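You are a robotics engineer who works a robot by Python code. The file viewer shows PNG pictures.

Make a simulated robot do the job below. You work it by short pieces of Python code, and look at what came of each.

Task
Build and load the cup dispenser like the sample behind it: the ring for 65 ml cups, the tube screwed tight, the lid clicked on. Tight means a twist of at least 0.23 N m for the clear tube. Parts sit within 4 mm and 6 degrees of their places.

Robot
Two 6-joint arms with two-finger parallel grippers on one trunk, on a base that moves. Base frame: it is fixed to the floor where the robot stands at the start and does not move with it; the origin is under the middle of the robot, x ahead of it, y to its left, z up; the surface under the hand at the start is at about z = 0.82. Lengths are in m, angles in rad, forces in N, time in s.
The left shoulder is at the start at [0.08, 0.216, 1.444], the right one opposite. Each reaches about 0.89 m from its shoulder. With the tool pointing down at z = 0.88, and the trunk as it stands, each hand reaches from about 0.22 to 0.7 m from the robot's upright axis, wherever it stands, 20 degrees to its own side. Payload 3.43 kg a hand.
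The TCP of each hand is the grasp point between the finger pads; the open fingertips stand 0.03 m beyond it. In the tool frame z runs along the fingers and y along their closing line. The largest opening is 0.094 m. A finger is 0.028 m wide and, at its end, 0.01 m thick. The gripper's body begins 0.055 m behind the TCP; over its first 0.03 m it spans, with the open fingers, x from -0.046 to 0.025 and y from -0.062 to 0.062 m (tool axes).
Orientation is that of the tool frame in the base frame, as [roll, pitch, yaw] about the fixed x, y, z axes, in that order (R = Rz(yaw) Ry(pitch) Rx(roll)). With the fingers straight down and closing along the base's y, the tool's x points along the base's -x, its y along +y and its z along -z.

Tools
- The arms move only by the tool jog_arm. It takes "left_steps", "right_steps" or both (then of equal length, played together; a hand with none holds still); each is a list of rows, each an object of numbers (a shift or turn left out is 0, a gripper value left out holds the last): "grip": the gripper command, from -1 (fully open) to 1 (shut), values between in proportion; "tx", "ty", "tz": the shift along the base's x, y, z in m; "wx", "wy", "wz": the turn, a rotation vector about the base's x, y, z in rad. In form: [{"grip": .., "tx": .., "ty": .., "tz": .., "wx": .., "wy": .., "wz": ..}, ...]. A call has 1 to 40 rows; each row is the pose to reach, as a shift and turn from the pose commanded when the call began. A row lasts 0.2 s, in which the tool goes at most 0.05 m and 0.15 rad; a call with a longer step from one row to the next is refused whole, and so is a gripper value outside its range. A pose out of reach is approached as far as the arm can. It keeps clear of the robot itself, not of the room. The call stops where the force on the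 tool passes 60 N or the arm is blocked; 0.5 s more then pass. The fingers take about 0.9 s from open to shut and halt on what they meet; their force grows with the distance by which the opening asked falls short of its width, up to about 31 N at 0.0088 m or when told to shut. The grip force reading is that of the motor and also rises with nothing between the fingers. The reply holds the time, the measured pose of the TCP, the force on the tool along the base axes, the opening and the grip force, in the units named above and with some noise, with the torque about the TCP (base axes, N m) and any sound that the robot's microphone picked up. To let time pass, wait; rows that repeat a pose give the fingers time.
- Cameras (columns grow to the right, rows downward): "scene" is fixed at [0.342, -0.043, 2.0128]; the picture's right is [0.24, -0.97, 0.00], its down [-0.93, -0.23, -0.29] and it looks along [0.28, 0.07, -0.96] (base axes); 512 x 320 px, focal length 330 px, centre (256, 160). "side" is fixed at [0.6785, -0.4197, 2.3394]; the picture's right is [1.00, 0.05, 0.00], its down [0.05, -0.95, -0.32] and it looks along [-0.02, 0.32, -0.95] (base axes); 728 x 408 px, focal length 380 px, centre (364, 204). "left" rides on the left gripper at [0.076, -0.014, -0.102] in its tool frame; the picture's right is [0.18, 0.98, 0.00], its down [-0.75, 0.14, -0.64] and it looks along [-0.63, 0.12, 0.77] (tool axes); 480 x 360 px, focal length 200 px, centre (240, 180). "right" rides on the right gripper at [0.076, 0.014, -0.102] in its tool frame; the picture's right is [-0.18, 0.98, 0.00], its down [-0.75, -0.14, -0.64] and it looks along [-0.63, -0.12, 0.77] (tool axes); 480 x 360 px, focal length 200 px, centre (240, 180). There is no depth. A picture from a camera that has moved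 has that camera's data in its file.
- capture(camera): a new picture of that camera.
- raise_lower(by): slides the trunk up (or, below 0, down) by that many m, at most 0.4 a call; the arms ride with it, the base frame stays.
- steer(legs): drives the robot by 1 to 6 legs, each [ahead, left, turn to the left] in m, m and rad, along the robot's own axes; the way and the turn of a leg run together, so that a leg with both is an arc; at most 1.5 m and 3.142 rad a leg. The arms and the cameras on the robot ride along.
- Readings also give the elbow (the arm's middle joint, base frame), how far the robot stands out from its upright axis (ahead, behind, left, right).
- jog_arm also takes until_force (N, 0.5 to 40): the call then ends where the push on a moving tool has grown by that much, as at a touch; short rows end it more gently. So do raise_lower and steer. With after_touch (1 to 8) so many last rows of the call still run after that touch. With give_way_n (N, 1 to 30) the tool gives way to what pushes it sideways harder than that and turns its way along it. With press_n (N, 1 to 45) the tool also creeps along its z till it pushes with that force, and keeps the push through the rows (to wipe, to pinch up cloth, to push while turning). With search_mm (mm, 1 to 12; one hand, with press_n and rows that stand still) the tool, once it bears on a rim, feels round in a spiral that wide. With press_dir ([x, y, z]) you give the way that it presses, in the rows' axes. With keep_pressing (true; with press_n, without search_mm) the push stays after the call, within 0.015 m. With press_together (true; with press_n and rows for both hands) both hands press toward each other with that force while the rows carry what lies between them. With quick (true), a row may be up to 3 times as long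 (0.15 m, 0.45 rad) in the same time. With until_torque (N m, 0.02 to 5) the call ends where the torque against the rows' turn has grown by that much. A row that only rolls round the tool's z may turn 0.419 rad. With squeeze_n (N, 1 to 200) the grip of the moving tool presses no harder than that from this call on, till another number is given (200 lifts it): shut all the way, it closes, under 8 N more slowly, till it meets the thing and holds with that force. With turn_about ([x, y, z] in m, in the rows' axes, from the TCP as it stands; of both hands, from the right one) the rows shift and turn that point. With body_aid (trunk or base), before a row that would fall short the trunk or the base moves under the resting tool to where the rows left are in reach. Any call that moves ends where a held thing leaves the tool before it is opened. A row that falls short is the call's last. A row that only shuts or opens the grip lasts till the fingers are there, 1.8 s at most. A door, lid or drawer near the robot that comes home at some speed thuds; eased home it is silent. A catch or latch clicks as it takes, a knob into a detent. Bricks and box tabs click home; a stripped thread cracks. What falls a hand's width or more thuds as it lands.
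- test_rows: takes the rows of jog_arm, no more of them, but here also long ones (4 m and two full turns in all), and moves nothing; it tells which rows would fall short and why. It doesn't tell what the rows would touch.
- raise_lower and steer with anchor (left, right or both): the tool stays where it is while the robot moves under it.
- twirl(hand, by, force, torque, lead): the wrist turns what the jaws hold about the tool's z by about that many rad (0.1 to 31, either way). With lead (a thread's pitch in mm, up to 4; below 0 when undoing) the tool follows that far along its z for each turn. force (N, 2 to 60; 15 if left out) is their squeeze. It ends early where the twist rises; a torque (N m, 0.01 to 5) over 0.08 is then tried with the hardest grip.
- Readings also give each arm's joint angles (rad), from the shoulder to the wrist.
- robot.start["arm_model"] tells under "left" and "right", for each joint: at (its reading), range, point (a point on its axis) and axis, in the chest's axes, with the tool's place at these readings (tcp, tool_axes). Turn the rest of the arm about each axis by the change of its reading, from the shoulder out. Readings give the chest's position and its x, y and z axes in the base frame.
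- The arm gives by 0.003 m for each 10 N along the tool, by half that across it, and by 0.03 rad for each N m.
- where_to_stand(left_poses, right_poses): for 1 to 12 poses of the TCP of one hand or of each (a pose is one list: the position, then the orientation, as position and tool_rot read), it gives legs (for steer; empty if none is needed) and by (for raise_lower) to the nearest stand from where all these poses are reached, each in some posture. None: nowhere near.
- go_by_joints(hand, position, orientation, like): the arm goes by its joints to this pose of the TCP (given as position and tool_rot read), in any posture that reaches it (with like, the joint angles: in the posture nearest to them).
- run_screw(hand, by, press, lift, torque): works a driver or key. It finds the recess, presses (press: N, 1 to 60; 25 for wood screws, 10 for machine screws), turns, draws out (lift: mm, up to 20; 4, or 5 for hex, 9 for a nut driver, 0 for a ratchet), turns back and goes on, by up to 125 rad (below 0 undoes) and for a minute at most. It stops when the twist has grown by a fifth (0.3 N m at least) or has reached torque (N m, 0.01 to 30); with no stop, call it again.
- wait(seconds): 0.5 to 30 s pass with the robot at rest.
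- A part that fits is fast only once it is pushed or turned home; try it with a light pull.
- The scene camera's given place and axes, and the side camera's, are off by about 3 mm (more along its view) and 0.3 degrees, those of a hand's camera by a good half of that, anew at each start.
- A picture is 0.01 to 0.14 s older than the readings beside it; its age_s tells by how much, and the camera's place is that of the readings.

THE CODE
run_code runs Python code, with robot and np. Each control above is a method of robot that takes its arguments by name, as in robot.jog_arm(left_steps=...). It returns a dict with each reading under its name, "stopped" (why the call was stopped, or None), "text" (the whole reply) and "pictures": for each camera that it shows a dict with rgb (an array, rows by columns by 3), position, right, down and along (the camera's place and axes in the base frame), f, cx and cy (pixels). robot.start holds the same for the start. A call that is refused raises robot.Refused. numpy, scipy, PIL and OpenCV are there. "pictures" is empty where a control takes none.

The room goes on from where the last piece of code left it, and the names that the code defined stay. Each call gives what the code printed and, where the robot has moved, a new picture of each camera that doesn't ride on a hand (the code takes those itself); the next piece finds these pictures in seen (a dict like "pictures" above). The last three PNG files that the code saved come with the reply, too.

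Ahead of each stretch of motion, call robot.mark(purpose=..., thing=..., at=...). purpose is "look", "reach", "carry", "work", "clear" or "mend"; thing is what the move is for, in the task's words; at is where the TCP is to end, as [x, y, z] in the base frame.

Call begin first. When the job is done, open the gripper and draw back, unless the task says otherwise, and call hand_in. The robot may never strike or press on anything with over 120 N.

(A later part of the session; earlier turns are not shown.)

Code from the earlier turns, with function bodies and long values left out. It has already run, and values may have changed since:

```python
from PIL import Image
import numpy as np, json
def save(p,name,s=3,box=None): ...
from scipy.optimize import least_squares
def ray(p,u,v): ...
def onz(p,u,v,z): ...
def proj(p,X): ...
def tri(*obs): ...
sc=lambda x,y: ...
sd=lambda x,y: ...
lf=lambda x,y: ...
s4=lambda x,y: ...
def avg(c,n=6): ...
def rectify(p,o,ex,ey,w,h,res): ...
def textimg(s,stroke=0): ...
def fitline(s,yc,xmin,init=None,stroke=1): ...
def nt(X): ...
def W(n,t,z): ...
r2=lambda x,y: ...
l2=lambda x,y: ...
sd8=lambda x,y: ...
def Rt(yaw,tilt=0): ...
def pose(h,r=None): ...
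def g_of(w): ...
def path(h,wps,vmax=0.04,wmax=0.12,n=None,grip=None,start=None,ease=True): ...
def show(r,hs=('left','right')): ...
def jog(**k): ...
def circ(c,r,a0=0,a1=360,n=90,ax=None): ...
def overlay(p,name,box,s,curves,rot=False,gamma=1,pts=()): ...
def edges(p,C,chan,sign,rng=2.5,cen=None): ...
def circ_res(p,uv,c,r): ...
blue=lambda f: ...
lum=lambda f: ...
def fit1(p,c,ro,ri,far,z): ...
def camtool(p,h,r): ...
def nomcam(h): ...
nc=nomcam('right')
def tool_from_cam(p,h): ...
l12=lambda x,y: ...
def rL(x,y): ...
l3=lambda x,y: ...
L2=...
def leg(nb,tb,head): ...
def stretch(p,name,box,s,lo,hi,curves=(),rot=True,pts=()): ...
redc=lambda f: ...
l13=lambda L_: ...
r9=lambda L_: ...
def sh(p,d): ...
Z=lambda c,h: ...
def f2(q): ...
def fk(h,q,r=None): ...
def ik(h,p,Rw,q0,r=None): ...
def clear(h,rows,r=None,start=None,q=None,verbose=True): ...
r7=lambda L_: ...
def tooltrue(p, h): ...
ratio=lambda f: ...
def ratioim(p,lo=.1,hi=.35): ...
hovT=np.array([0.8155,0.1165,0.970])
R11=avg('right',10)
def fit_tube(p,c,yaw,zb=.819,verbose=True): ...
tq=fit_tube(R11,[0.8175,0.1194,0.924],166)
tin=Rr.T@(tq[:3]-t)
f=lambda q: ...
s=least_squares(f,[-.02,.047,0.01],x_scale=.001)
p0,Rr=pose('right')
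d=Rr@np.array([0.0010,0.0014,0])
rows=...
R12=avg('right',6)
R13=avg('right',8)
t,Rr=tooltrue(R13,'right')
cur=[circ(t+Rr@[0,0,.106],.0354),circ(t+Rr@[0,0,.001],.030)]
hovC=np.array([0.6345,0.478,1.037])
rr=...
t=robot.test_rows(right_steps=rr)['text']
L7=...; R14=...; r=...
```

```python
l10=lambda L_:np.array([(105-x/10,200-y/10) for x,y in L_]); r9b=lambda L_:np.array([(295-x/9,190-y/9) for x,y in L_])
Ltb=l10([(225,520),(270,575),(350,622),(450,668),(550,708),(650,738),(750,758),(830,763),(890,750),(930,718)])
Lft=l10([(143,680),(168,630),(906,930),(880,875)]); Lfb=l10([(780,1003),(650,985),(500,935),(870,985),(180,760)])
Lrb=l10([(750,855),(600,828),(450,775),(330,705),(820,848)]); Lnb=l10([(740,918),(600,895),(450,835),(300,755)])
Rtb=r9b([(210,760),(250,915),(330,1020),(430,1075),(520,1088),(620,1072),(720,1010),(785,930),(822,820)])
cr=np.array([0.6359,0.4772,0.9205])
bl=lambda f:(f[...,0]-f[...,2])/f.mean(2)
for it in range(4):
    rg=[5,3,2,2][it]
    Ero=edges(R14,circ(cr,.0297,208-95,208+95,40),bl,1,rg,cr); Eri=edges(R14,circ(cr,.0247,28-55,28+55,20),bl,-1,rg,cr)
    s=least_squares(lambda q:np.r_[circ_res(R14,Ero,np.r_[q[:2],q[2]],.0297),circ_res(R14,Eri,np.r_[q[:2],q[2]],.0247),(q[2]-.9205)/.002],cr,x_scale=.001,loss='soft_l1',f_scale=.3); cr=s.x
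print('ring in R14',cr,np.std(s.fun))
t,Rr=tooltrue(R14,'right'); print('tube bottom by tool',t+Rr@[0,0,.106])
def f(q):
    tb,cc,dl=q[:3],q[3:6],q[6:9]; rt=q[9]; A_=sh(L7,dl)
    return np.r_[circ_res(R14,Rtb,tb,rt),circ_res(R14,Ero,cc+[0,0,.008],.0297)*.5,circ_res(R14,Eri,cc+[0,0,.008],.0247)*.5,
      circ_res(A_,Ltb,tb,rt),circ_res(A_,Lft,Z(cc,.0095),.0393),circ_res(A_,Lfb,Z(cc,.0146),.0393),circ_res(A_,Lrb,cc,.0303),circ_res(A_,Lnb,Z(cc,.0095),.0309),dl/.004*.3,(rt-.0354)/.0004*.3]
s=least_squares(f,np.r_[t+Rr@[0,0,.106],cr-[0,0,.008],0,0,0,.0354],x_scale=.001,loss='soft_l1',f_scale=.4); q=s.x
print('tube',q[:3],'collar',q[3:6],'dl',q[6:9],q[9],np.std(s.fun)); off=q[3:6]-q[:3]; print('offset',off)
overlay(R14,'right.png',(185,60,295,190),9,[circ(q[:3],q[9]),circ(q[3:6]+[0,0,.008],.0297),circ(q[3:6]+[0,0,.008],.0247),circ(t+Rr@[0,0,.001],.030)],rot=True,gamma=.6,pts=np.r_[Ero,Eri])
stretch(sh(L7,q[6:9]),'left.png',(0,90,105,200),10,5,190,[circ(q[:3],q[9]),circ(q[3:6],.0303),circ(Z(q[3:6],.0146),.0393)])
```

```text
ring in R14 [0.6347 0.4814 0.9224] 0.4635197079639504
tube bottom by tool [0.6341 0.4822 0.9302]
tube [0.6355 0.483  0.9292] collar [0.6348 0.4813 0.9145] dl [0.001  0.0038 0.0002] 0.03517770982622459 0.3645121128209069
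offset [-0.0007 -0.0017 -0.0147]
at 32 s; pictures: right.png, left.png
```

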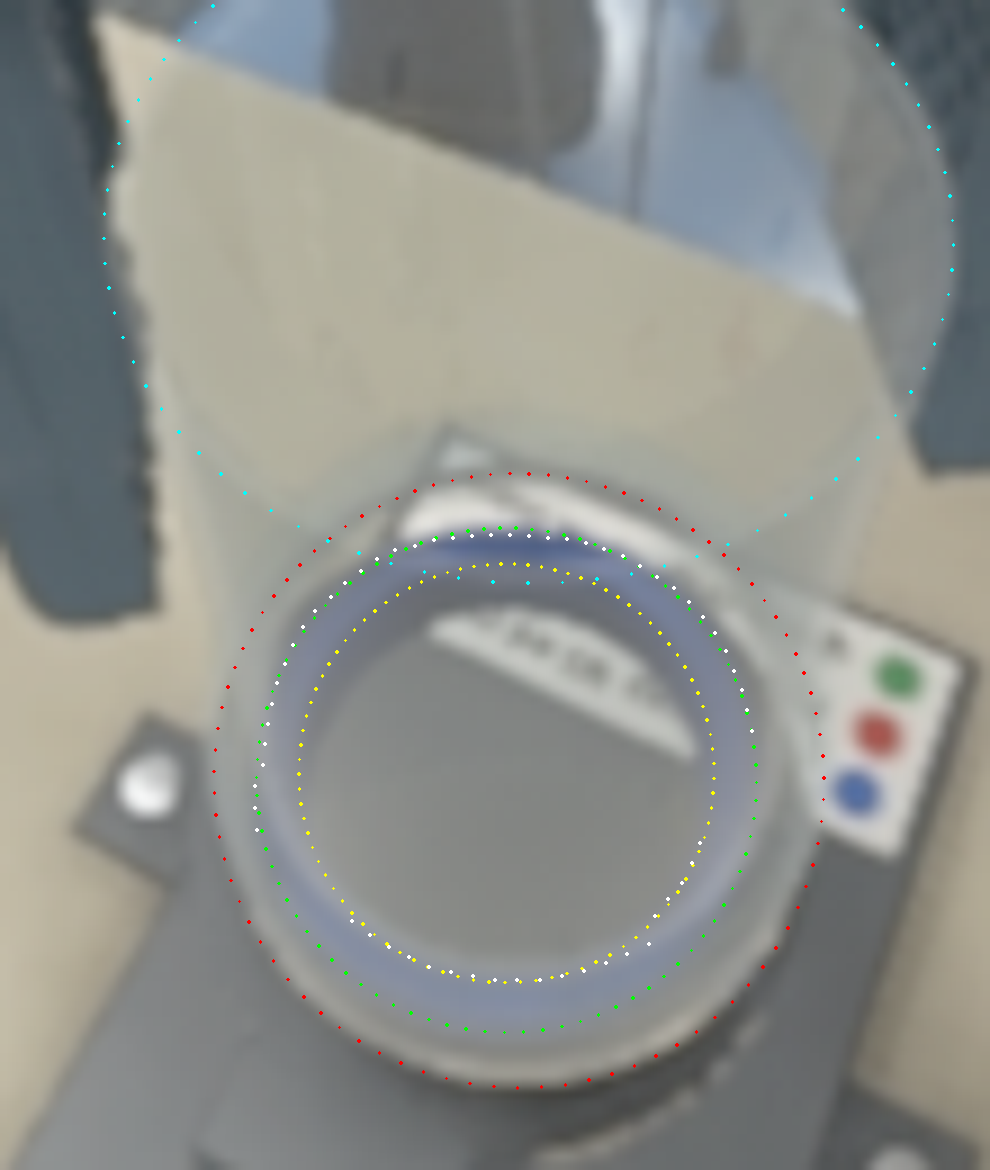

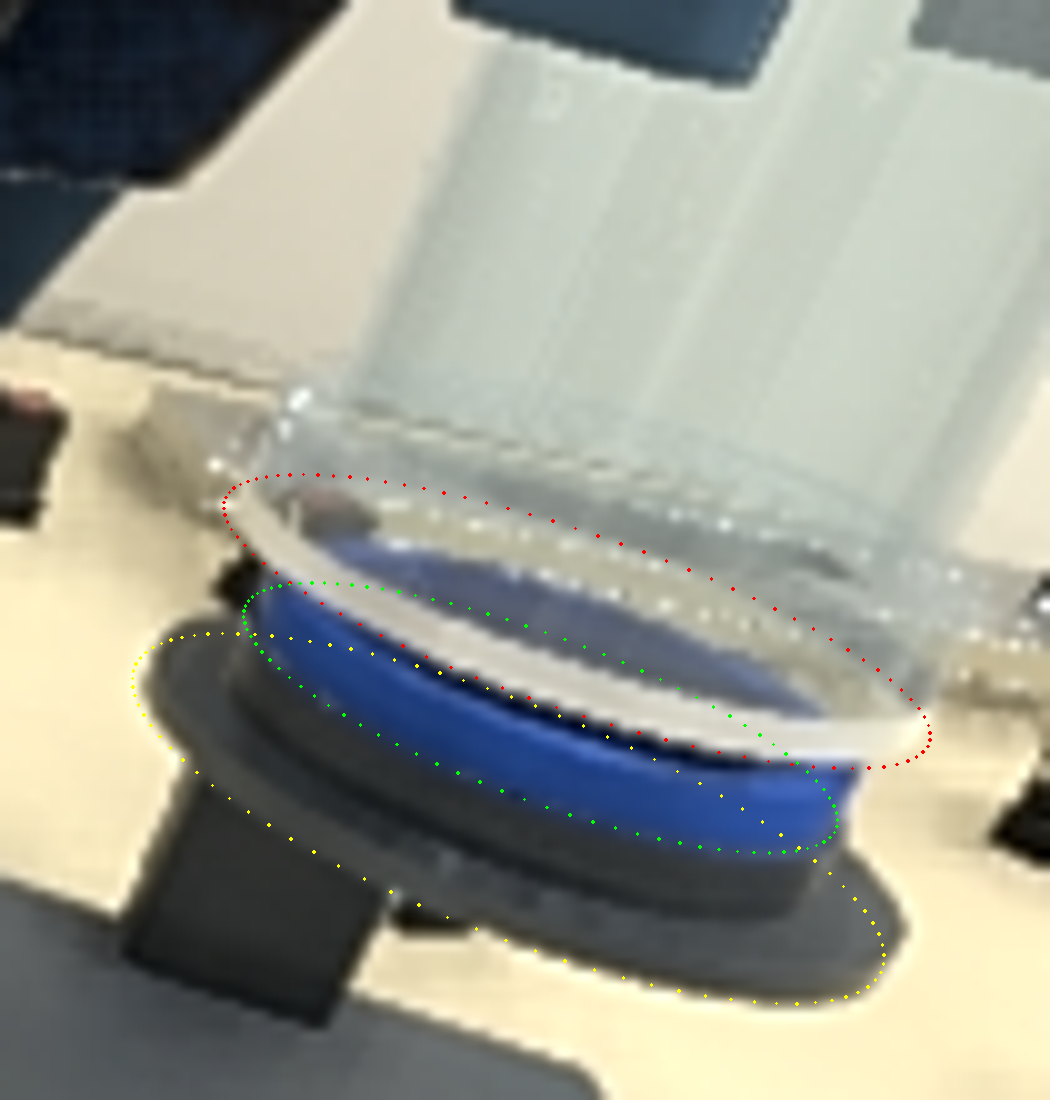

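```python
p0,_=pose('right'); hovRead=p0.copy()
rows=[dict(tx=-0.0004,ty=-0.0016,tz=z) for z in [-0.002,-0.005,-0.008,-0.011,-0.014,-0.016,-0.018,-0.020,-0.022,-0.024]]
r=jog(right_steps=rows,until_force=4)
L8=avg('left',10);R15=avg('right',10)
t,Rr=tooltrue(R15,'right'); print(t, 'dz',t[2]-tooltrue(R14,'right')[0][2])
overlay(R15,'right.png',(185,60,295,190),8,[circ(t+Rr@[0,0,.106],.0354)],rot=True,gamma=.6); stretch(L8,'left.png',(5,90,105,200),10,5,190)
```

```text
t 33.8 stopped stopped in row 9 (right hand): the force on the tool changed by as much as was asked; the commanded pose now lies on the row's line, as far along as the tool got base [0.126, 0.2875, 0.175] chest [0.1253, 0.2876, 1.4428]
left [0.4434, 0.6889, 0.998] [0.321  0.7538 0.998 ] [3.141, 0.525, -2.968] F [0.0, 0.1, -0.1] M [-0.02, 0.01, 0.04] open 0.0941 0.0 q [0.55, -0.291, 0.0, 2.265, 0.264, -1.517, -0.504] elb [0.0332 0.4799 1.0865]
right [0.6348, 0.48, 1.0192] [0.5448 0.5801 1.0192] [-3.141, -0.003, 0.483] F [0.0, 2.2, -1.3] M [-0.04, 0.03, -0.02] open 0.058 18.8 q [-0.607, 0.611, 0.0, 1.255, -0.002, -1.861, -2.84] elb [0.3614 0.3208 1.1677]
{"right joints allow a turn about the tool's z of": [5.76, -0.175], 'stopped in row 9 (right hand)': "the force on the tool changed by as much as was asked; the commanded pose now lies on the row's line, as far along as the tool got"}
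[0.6331 0.4821 1.0191] dz -0.017113063002952567
at 34 s; pictures: scene, side, right.png, left.png
```

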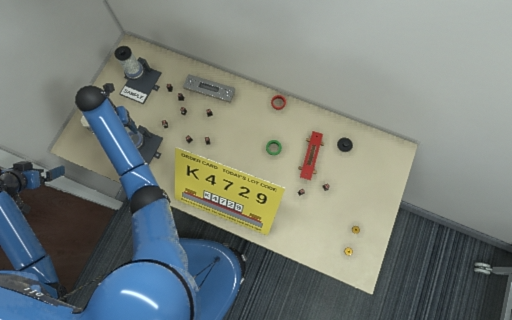

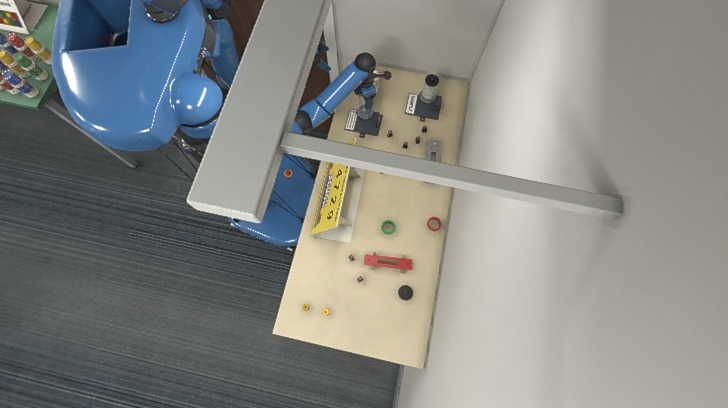

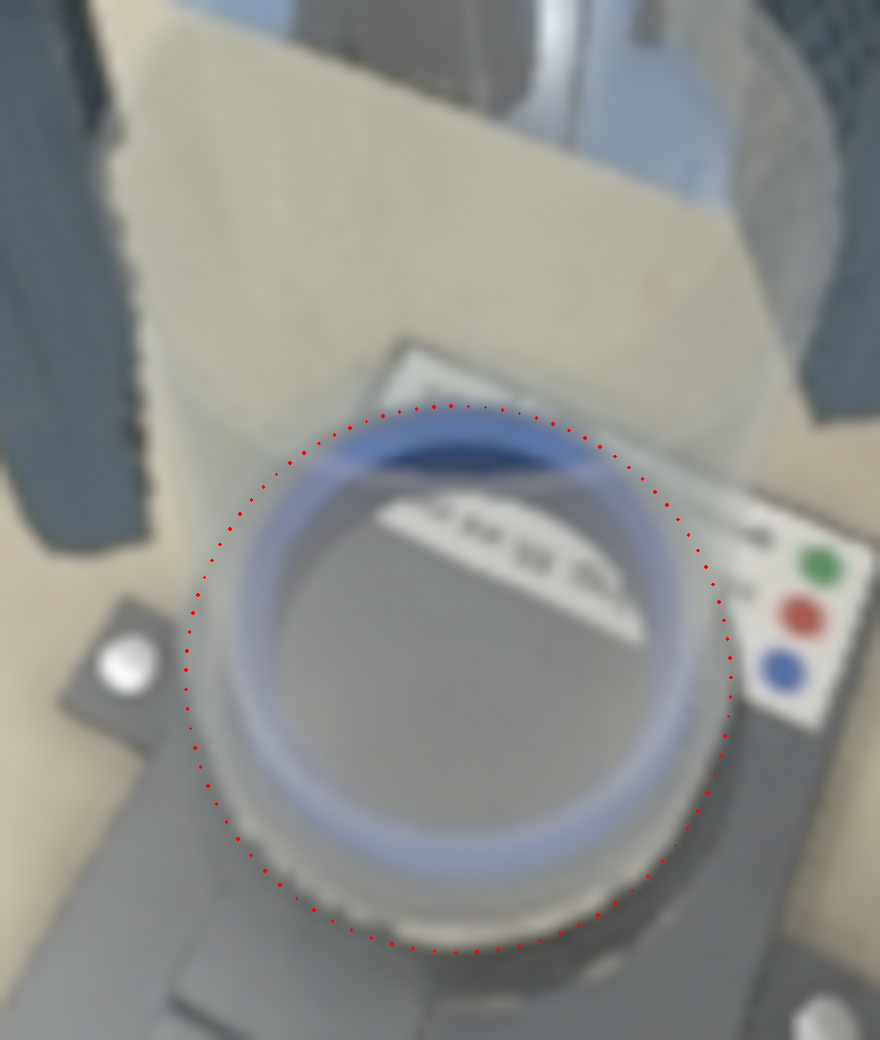

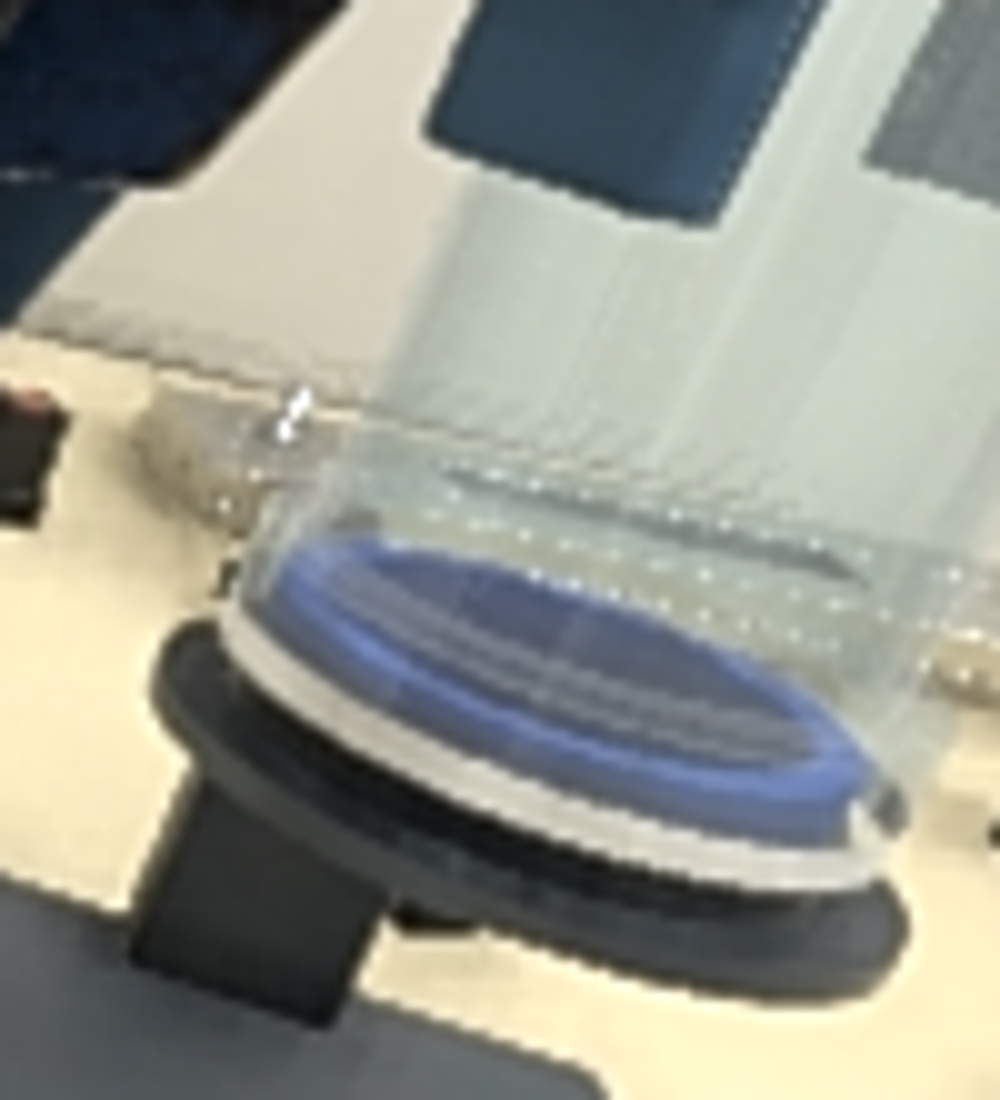

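```python
Ltb2=l10([(218,625),(260,690),(350,750),(450,800),(550,840),(650,872),(750,892),(820,893),(875,878),(893,855)])
Rtb2=np.array([(295-x/8,190-y/8) for x,y in [(188,700),(240,835),(320,905),(400,938),(470,944),(560,928),(630,890),(700,810),(733,700)]])
Lft2=l10([(150,690),(180,630),(911,935),(890,880)]); Lfb2=l10([(785,1003),(650,982),(500,935),(870,988),(190,765)])
cr=np.array([0.6347,0.4814,0.9224])
for it in range(4):
    rg=[5,3,2,2][it]
    Ero=edges(R15,circ(cr,.0297,208-75,208+75,40),bl,1,rg,cr); Eri=edges(R15,circ(cr,.0247,28-55,28+55,20),bl,-1,rg,cr)
    s=least_squares(lambda q:np.r_[circ_res(R15,Ero,q,.0297),circ_res(R15,Eri,q,.0247),(q[2]-.9224)/.001],cr,x_scale=.001,loss='soft_l1',f_scale=.3); cr=s.x
def f(q):
    tb,cc,dl=q[:3],q[3:6],q[6:9]; rt=q[9]; A_=sh(L8,dl)
    return np.r_[circ_res(R15,Rtb2,tb,rt),circ_res(R15,Ero,cc+[0,0,.008],.0297)*.5,circ_res(R15,Eri,cc+[0,0,.008],.0247)*.5,
      circ_res(A_,Ltb2,tb,rt),circ_res(A_,Lft2,Z(cc,.0095),.0393),circ_res(A_,Lfb2,Z(cc,.0146),.0393),dl/.004*.3,(rt-.0352)/.0003*.3]
s=least_squares(f,np.r_[cr-[0,0,.009],cr-[0,0,.008],0,0,0,.0354],x_scale=.001,loss='soft_l1',f_scale=.4); q=s.x
print('tube',q[:3],'collar',q[3:6],'dl',q[6:9],q[9],np.std(s.fun)); print('offset',q[3:6]-q[:3]); print('bottom in tool',Rr.T@(q[:3]-t))
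overlay(R15,'right.png',(170,60,310,220),7,[circ(q[:3],q[9]),circ(t+Rr@[0,0,.001],.030),circ(q[:3]+[0,0,.105],.030)],rot=True,gamma=.6)
stretch(sh(L8,q[6:9]),'left.png',(0,90,105,230),8,5,190,[circ(q[:3],q[9]),circ(Z(q[3:6],.0146),.0393)]+[circ(q[:3]+[0,0,h],.030) for h in (.03,.07)])
overlay(L2,'l2.png',(255,170,320,225),18,[],rot=True,gamma=.7)
```

```text
tube [0.6329 0.4824 0.9118] collar [0.633  0.4827 0.9135] dl [-0.0053  0.0055  0.0004] 0.03516160138343529 0.31055046730708086
offset [0.0001 0.0003 0.0017]
bottom in tool [-0.0005 -0.0006  0.1073]
at 34 s; pictures: right.png, left.png, l2.png
```

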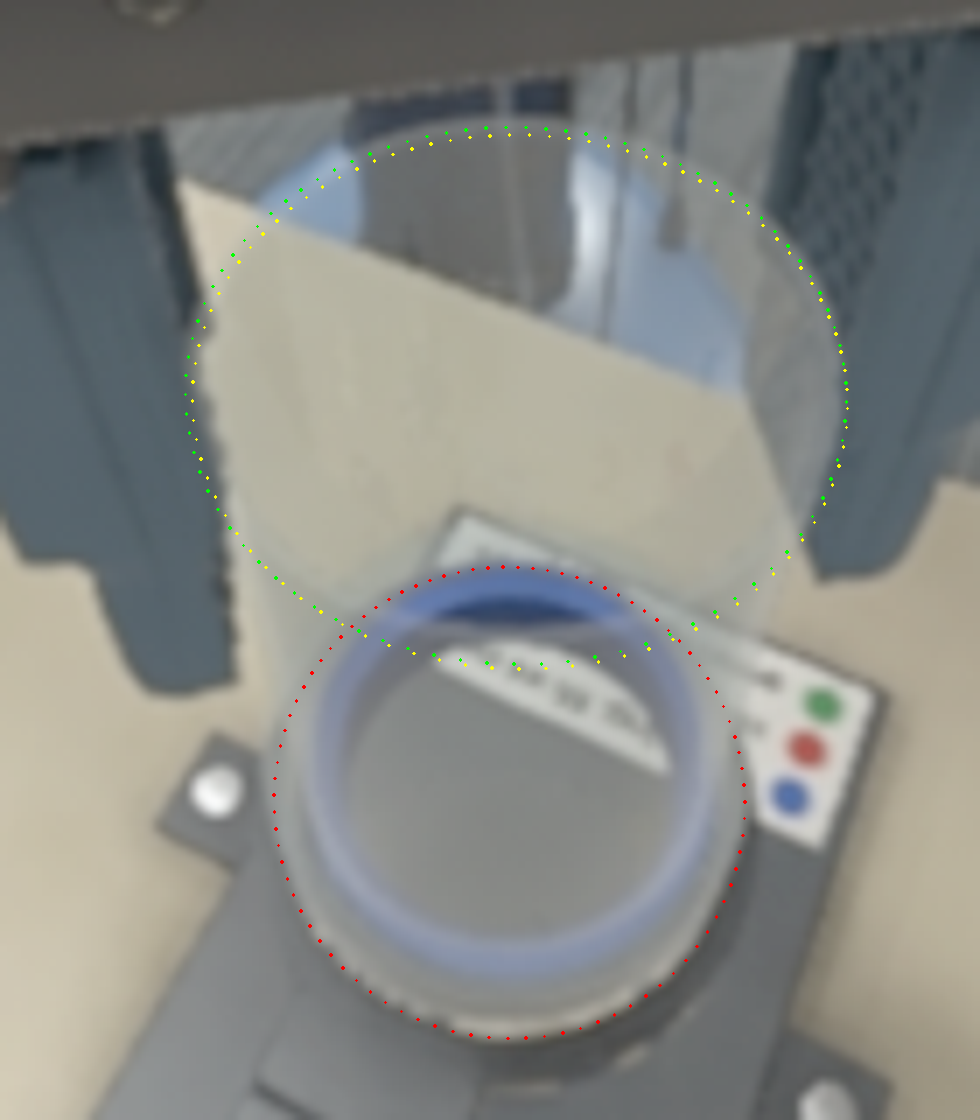

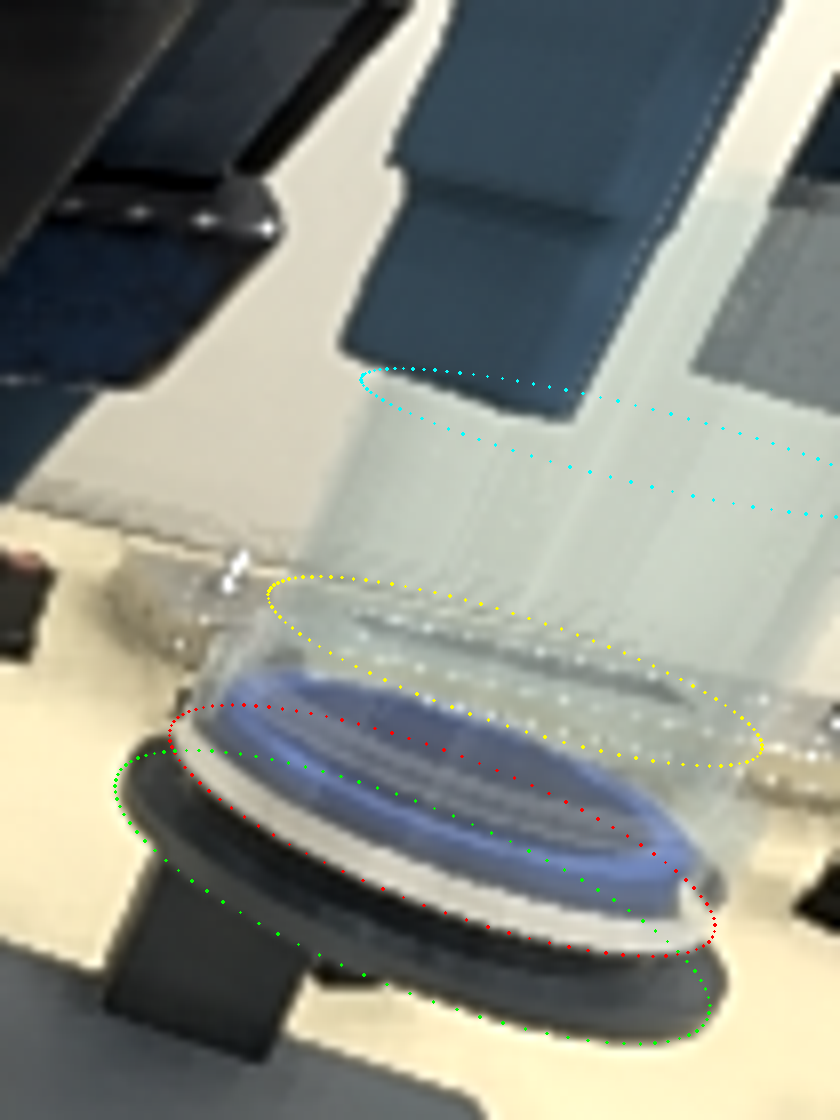

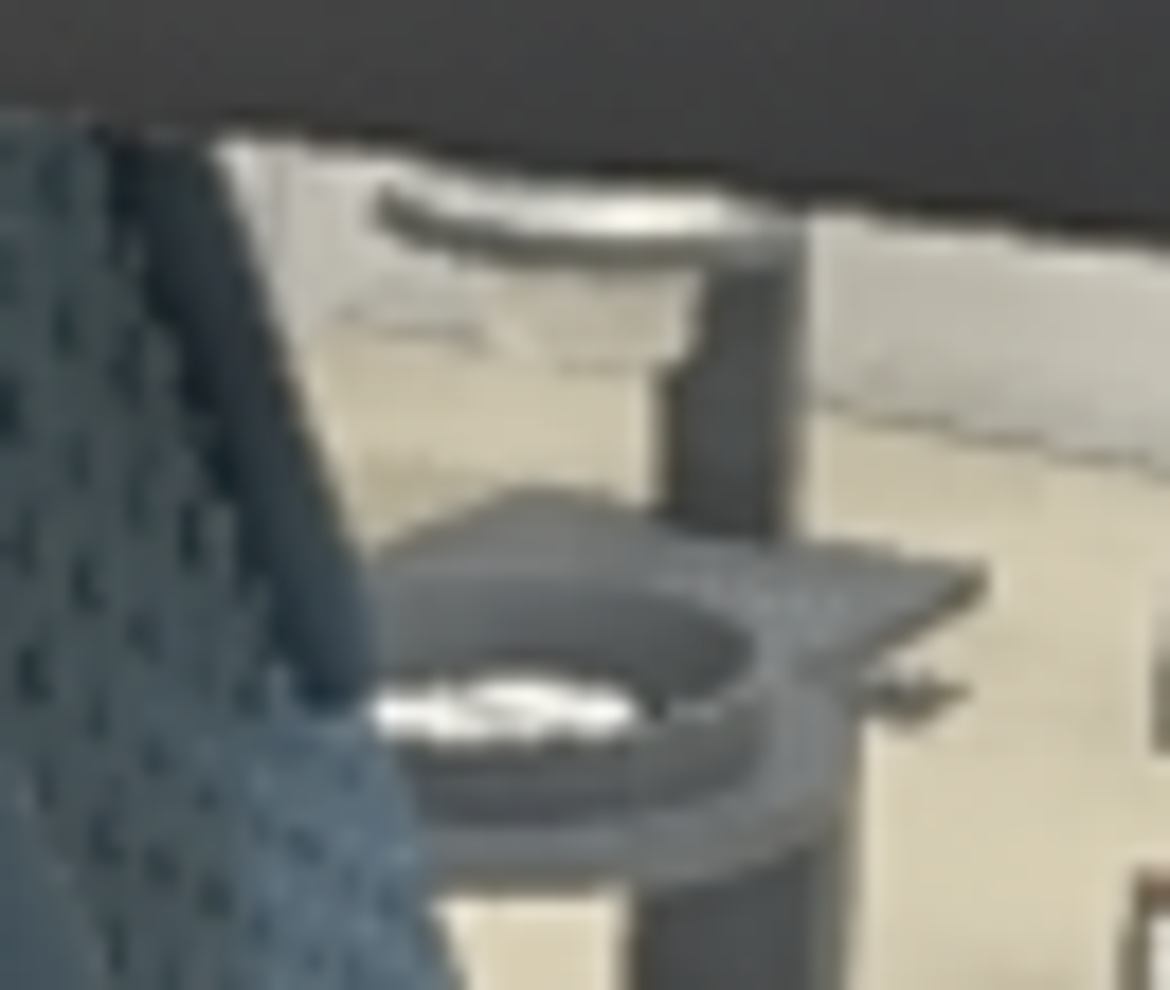

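```python
p0,_=pose('right'); seatRead=p0.copy()
robot.mark(purpose='work',thing='clear tube (screw it on)',at=(p0+[0,0,-0.005]).tolist())
ang=np.r_[0.1,np.arange(0.3,5.56,0.25),5.65]
rows=[dict(wz=-float(a)) for a in ang]
print(robot.test_rows(right_steps=rows)['text'])
r=jog(right_steps=rows,press_n=3,until_torque=0.2); print([l for l in r['text'].split('\n') if not l.startswith(('left','right','chest'))])
L9=avg('left',10);R16=avg('right',10)
t,Rr=tooltrue(R16,'right'); print(t)
overlay(R16,'right.png',(170,60,310,220),6,[circ(t+Rr@[0,0,.106],.0354),circ(t+Rr@[0,0,.001],.030)],rot=True,gamma=.6); stretch(L9,'left.png',(5,90,105,200),10,5,190)
```

```text
every row is in reach
t 39.0 stopped None base [0.126, 0.2874, 0.175] chest [0.1253, 0.2857, 1.4439]
left [0.4431, 0.6886, 0.9983] [0.3207 0.7534 0.9983] [3.141, 0.525, -2.968] F [-1.0, -0.4, -0.5] M [0.0, 0.01, 0.0] open 0.0941 0.2 q [0.55, -0.291, 0.0, 2.265, 0.264, -1.517, -0.504] elb [0.0332 0.4799 1.0865]
right [0.6336, 0.479, 1.015] [0.5438 0.5789 1.015 ] [3.141, -0.004, 1.111] F [-1.5, 2.1, 2.8] M [-0.01, 0.03, 0.03] open 0.058 18.5 q [-0.606, 0.611, 0.0, 1.244, 0.002, -1.85, 2.81] elb [0.3614 0.3208 1.1677]
{"right joints allow a turn about the tool's z of": [0.175, -5.76]}
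['clock: 39.0', 'trunk travel left (down, up): [-0.775, 0.065]', 'robot x, y, heading: [0.126, 0.2874, 0.175]', 'stands out: [0.618, 0.406, 0.402, 0.346]']
[0.6331 0.4803 1.0156]
at 39 s; pictures: scene, side, right.png, left.png
```

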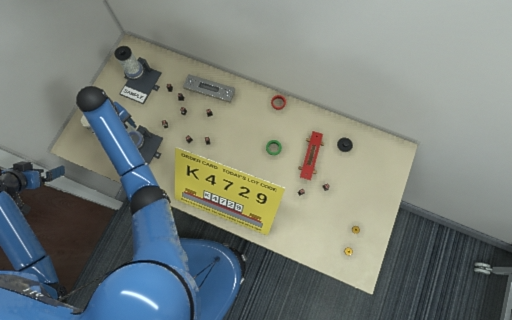

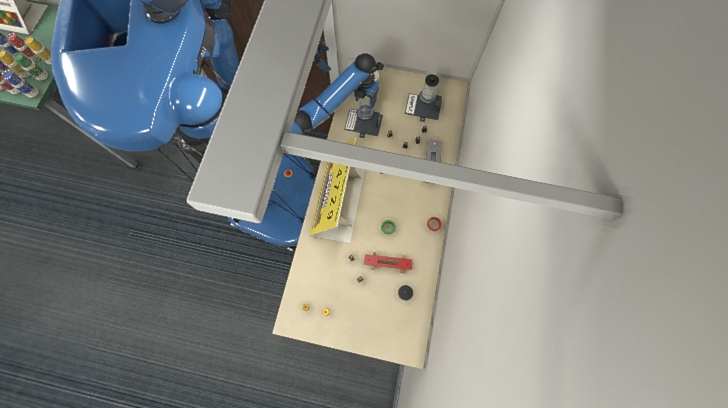

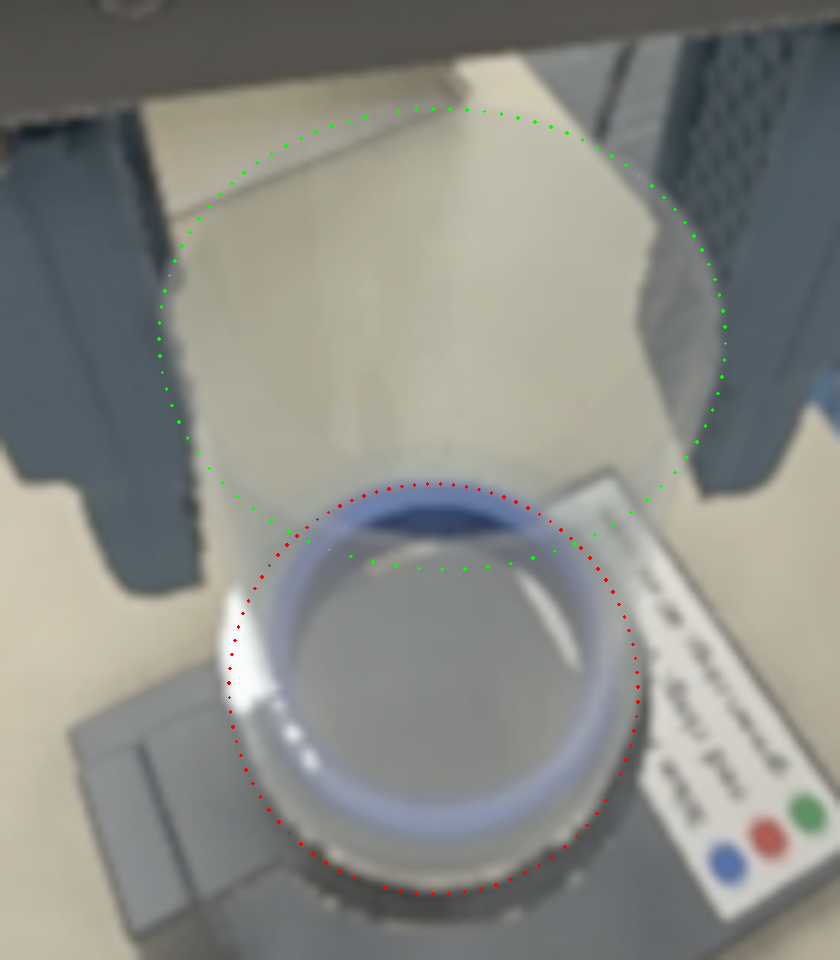

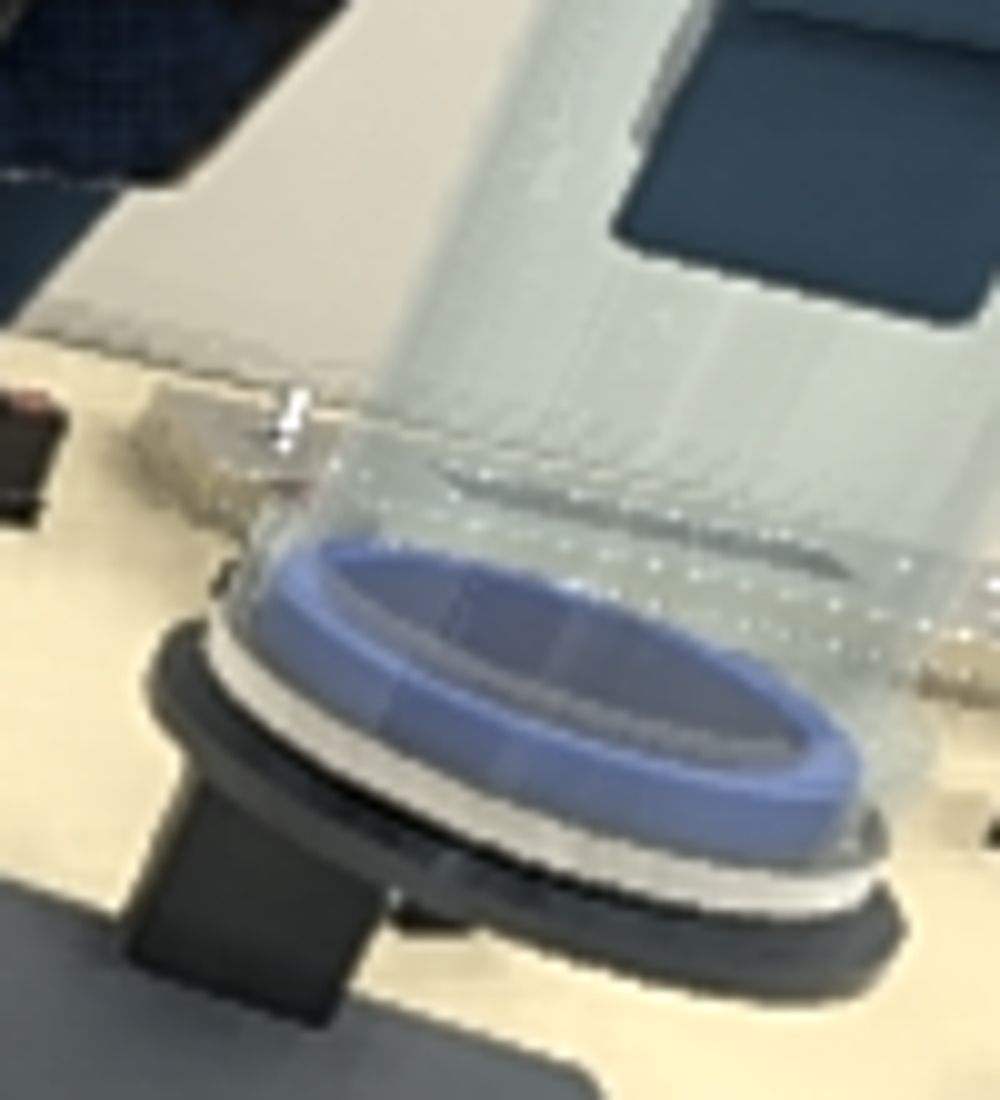

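```python
def regrip(back,sq):
    n=int(np.ceil(back/0.40))+1; w=np.ones(n); w[0]=w[-1]=.5; a=np.cumsum(w)/w.sum()*back
    g=g_of(0.070)
    return jog(right_steps=[dict(grip=g)]+[dict(wz=float(x),grip=g) for x in a]+[dict(wz=float(back),grip=1)],squeeze_n=sq)
robot.mark(purpose='work',thing='clear tube (screw it on)',at=[0.6336,0.479,1.012])
r=regrip(5.65,22)
if r['stopped'] is None and abs(r['right_opening']-0.058)<0.003:
    rows=[dict(wz=-float(a)) for a in np.r_[0.1,np.arange(0.3,5.56,0.2),5.65]]
    r=jog(right_steps=rows,press_n=3,until_torque=0.2); print([l for l in r['text'].split('\n') if not l.startswith(('left','right','chest'))])
L10=avg('left',10);R17=avg('right',10)
t,Rr=tooltrue(R17,'right'); print(t)
overlay(R17,'right.png',(170,60,310,220),6,[circ(t+Rr@[0,0,.106],.0354),circ(t+Rr@[0,0,.001],.030)],rot=True,gamma=.6); stretch(L10,'left.png',(5,90,105,200),10,5,190)
```

```text
t 44.6 stopped None base [0.126, 0.2874, 0.175] chest [0.1257, 0.2852, 1.4439]
left [0.4434, 0.6882, 0.9983] [0.3211 0.7531 0.9983] [3.141, 0.525, -2.968] F [0.8, 0.2, 0.0] M [-0.02, -0.01, -0.01] open 0.0941 0.0 q [0.55, -0.291, 0.0, 2.265, 0.264, -1.517, -0.504] elb [0.0332 0.4799 1.0865]
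right [0.6339, 0.4778, 1.0154] [0.5443 0.5778 1.0154] [3.139, -0.005, 0.485] F [-0.9, 0.3, 0.3] M [0.01, -0.02, 0.02] open 0.0582 20.7 q [-0.609, 0.609, 0.0, 1.243, -0.003, -1.847, -2.843] elb [0.3614 0.3208 1.1677]
{"right joints allow a turn about the tool's z of": [5.76, -0.175]}
t 49.0 stopped stopped in row 20 (right hand): the torque grew by the amount asked; the commanded pose is now the measured one base [0.126, 0.2874, 0.175] chest [0.1256, 0.2853, 1.4439]
left [0.4433, 0.6882, 0.9983] [0.321  0.7531 0.9983] [3.141, 0.525, -2.968] F [0.3, -0.1, 0.0] M [-0.04, 0.0, -0.03] open 0.0941 0.1 q [0.55, -0.291, 0.0, 2.265, 0.264, -1.517, -0.504] elb [0.0332 0.4799 1.0865]
right [0.6349, 0.4794, 1.0125] [0.545  0.5795 1.0125] [-3.141, -0.005, -3.024] F [-1.7, 0.5, 0.5] M [-0.06, -0.04, -0.26] open 0.0584 20.3 q [-0.606, 0.618, 0.0, 1.22, 0.005, -1.841, 0.665] elb [0.3627 0.322  1.1731]
{"right joints allow a turn about the tool's z of": [2.269, -3.665], 'stopped in row 20 (right hand)': 'the torque grew by the amount asked; the commanded pose is now the measured one'}
['clock: 49.0', 'trunk travel left (down, up): [-0.775, 0.065]', 'robot x, y, heading: [0.126, 0.2874, 0.175]', 'stands out: [0.591, 0.406, 0.402, 0.346]', 'stopped in row 20 (right hand): the torque grew by the amount asked; the commanded pose is now the measured one']
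[0.6341 0.4775 1.0121]
at 49 s; pictures: scene, side, right.png, left.png
```

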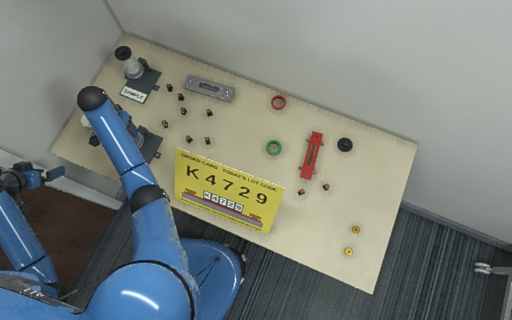

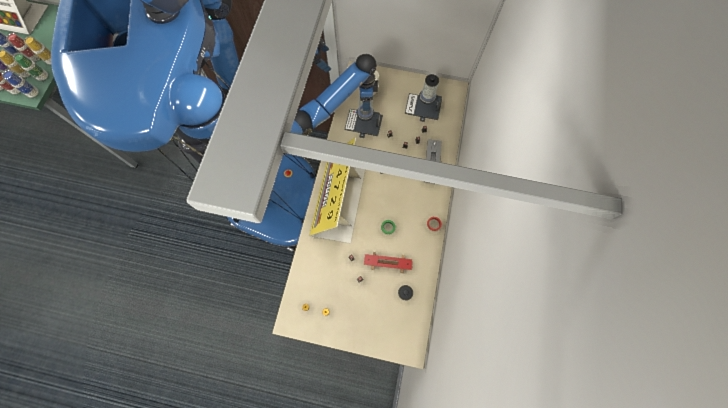

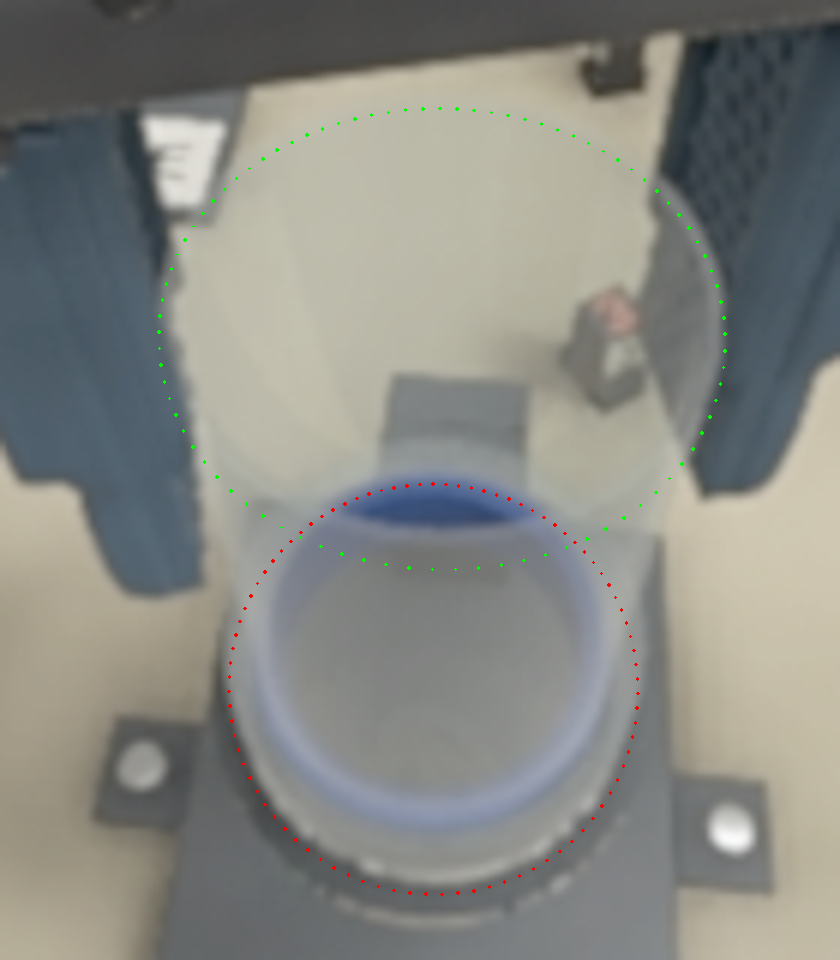

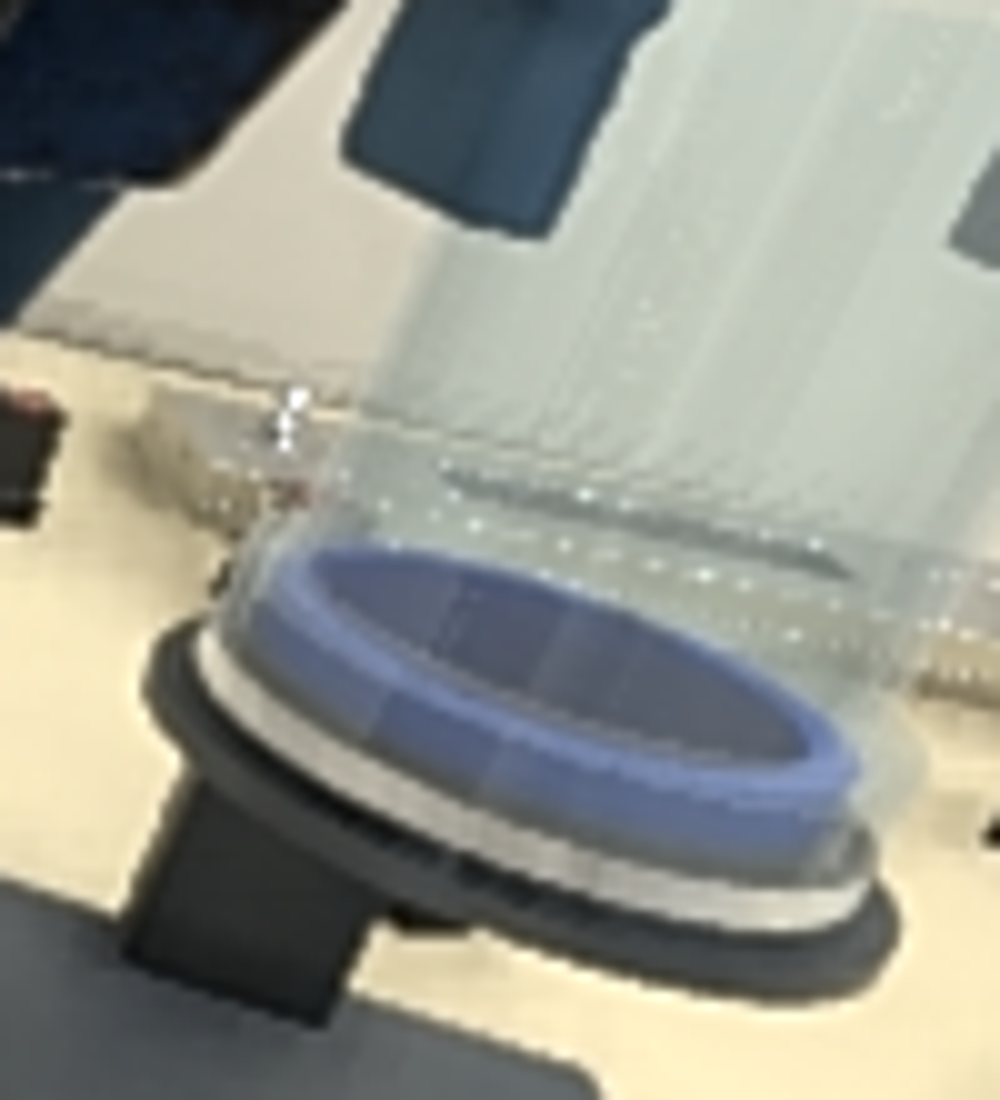

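```python
robot.mark(purpose='work',thing='clear tube (tighten)',at=[0.6345,0.4785,1.012])
r=jog(right_steps=[dict(wz=-0.01),dict(wz=-0.02),dict(wz=-0.02),dict(wz=-0.02)])
print([l for l in r['text'].split('\n') if not l.startswith(('left','chest'))])
```

```text
t 49.9 stopped None base [0.1261, 0.2874, 0.175] chest [0.1258, 0.2852, 1.4439]
left [0.4434, 0.6883, 0.9983] [0.3211 0.7532 0.9983] [3.141, 0.525, -2.968] F [0.0, 0.1, 0.4] M [-0.02, -0.02, 0.01] open 0.0941 0.1 q [0.55, -0.291, 0.0, 2.265, 0.264, -1.517, -0.504] elb [0.0332 0.4799 1.0865]
right [0.6349, 0.4794, 1.0125] [0.545  0.5795 1.0125] [-3.141, -0.005, -3.024] F [0.6, 0.0, 0.4] M [0.02, 0.01, 0.27] open 0.0584 19.2 q [-0.606, 0.616, 0.0, 1.222, 0.003, -1.843, 0.665] elb [0.3639 0.3212 1.167 ]
{'left_mean force': [-0.1, 0.12, -0.44], 'right_mean force': [-0.65, -0.47, 0.67], "right joints allow a turn about the tool's z of": [2.269, -3.665]}
['clock: 49.9', 'right_position: [0.6349, 0.4794, 1.0125]', 'right_tool_rot: [-3.141, -0.005, -3.024]', 'right_contact_force: [0.6, 0.0, 0.4]', 'right_mean force: [-0.65, -0.47, 0.67]', 'right_torque: [0.02, 0.01, 0.27]', 'right_opening: 0.0584', 'right_grasp_force: 19.2', 'right_joint angles: [-0.606, 0.616, 0.0, 1.222, 0.003, -1.843, 0.665]', 'right_elbow: [0.4128, 0.2553, 1.167]', "right joints allow a turn about the tool's z of: [2.269, -3.665]", 'trunk travel left (down, up): [-0.775, 0.065]', 'robot x, y, heading: [0.1261, 0.2874, 0.175]', 'stands out: [0.59, 0.406, 0.402, 0.346]']
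at 50 s; pictures: scene, side
```

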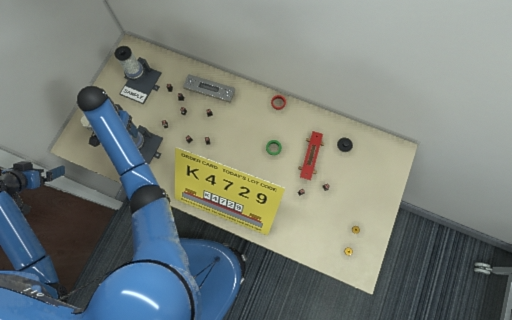

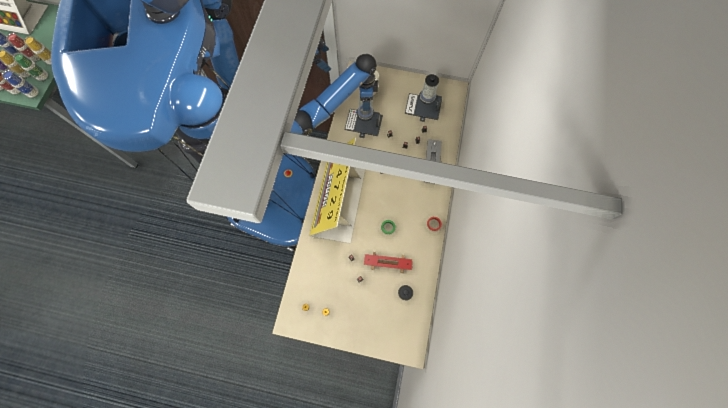

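```python
r=jog(right_steps=[dict(wz=-0.008),dict(wz=-0.008),dict(wz=-0.008)])
print([l for l in r['text'].split('\n') if 'sound' in l.lower() or 'click' in l.lower() or 'crack' in l.lower()])
```

```text
t 50.6 stopped None base [0.1261, 0.2874, 0.175] chest [0.1249, 0.2862, 1.4439]
left [0.4439, 0.6884, 0.9981] [0.3216 0.7534 0.9981] [3.141, 0.525, -2.968] F [0.6, -0.4, 1.0] M [-0.01, 0.01, 0.0] open 0.0941 0.0 q [0.55, -0.291, 0.0, 2.265, 0.264, -1.517, -0.504] elb [0.0332 0.4799 1.0865]
right [0.6349, 0.4794, 1.0125] [0.545  0.5795 1.0125] [-3.141, -0.006, -3.031] F [2.5, -0.5, 0.8] M [0.02, 0.0, 0.3] open 0.0584 19.3 q [-0.606, 0.614, 0.0, 1.225, 0.003, -1.843, 0.674] elb [0.3629 0.3216 1.1685]
{'left_mean force': [-0.14, 0.61, -0.17], 'right_mean force': [2.02, 0.11, 1.11], "right joints allow a turn about the tool's z of": [2.269, -3.665]}
[]
at 51 s; pictures: scene, side
```

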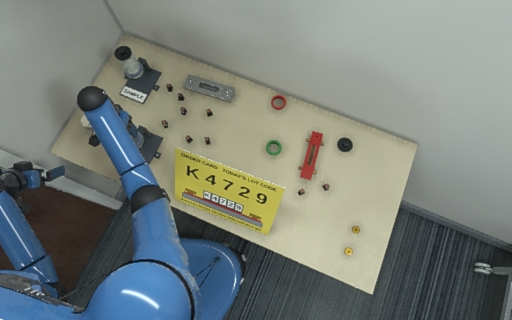

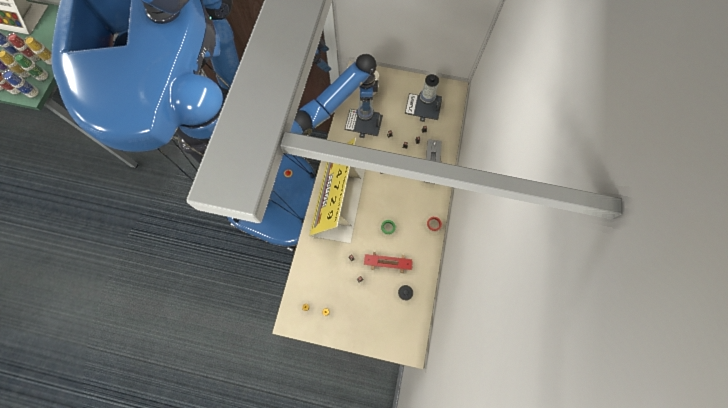

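```python
Ra=avg('right',8)
r=jog(right_steps=[dict(grip=1),dict(wz=-0.015,grip=1),dict(wz=-0.03,grip=1),dict(wz=-0.04,grip=1),dict(wz=-0.04,grip=1),dict(wz=-0.04,grip=1)],squeeze_n=200)
print([l for l in r['text'].split('\n') if not l.startswith(('left','right','chest'))])
Rb=avg('right',8); L11=avg('left',8)
a=Image.fromarray(Ra['rgb']).crop((170,60,310,220)).resize((700,800),Image.BICUBIC); b=Image.fromarray(Rb['rgb']).crop((170,60,310,220)).resize((700,800),Image.BICUBIC)
im=Image.new('RGB',(1400,800)); im.paste(a,(0,0)); im.paste(b,(700,0)); im.rotate(180).save('cmp.png')
overlay(L11,'left.png',(0,60,260,260),5,[],rot=True)
```

```text
t 51.9 stopped None base [0.126, 0.2875, 0.175] chest [0.1245, 0.2861, 1.444]
left [0.4433, 0.6887, 0.9981] [0.3209 0.7535 0.9981] [3.141, 0.525, -2.968] F [1.2, -0.4, 0.1] M [0.0, 0.05, -0.02] open 0.0941 0.1 q [0.55, -0.291, 0.0, 2.265, 0.264, -1.517, -0.504] elb [0.0332 0.4799 1.0865]
right [0.6349, 0.4793, 1.0125] [0.5451 0.5794 1.0125] [3.139, -0.005, -3.069] F [0.3, 2.2, 0.7] M [0.01, -0.03, 0.35] open 0.058 30.6 q [-0.604, 0.614, 0.0, 1.225, 0.005, -1.843, 0.71] elb [0.3629 0.3216 1.1685]
{'left_mean force': [0.32, 0.0, 0.15], 'right_mean force': [-0.14, 1.97, 0.9], "right joints allow a turn about the tool's z of": [2.269, -3.665]}
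['clock: 51.9', 'trunk travel left (down, up): [-0.775, 0.065]', 'robot x, y, heading: [0.126, 0.2875, 0.175]', 'stands out: [0.59, 0.406, 0.402, 0.346]']
at 52 s; pictures: scene, side, cmp.png, left.png
```

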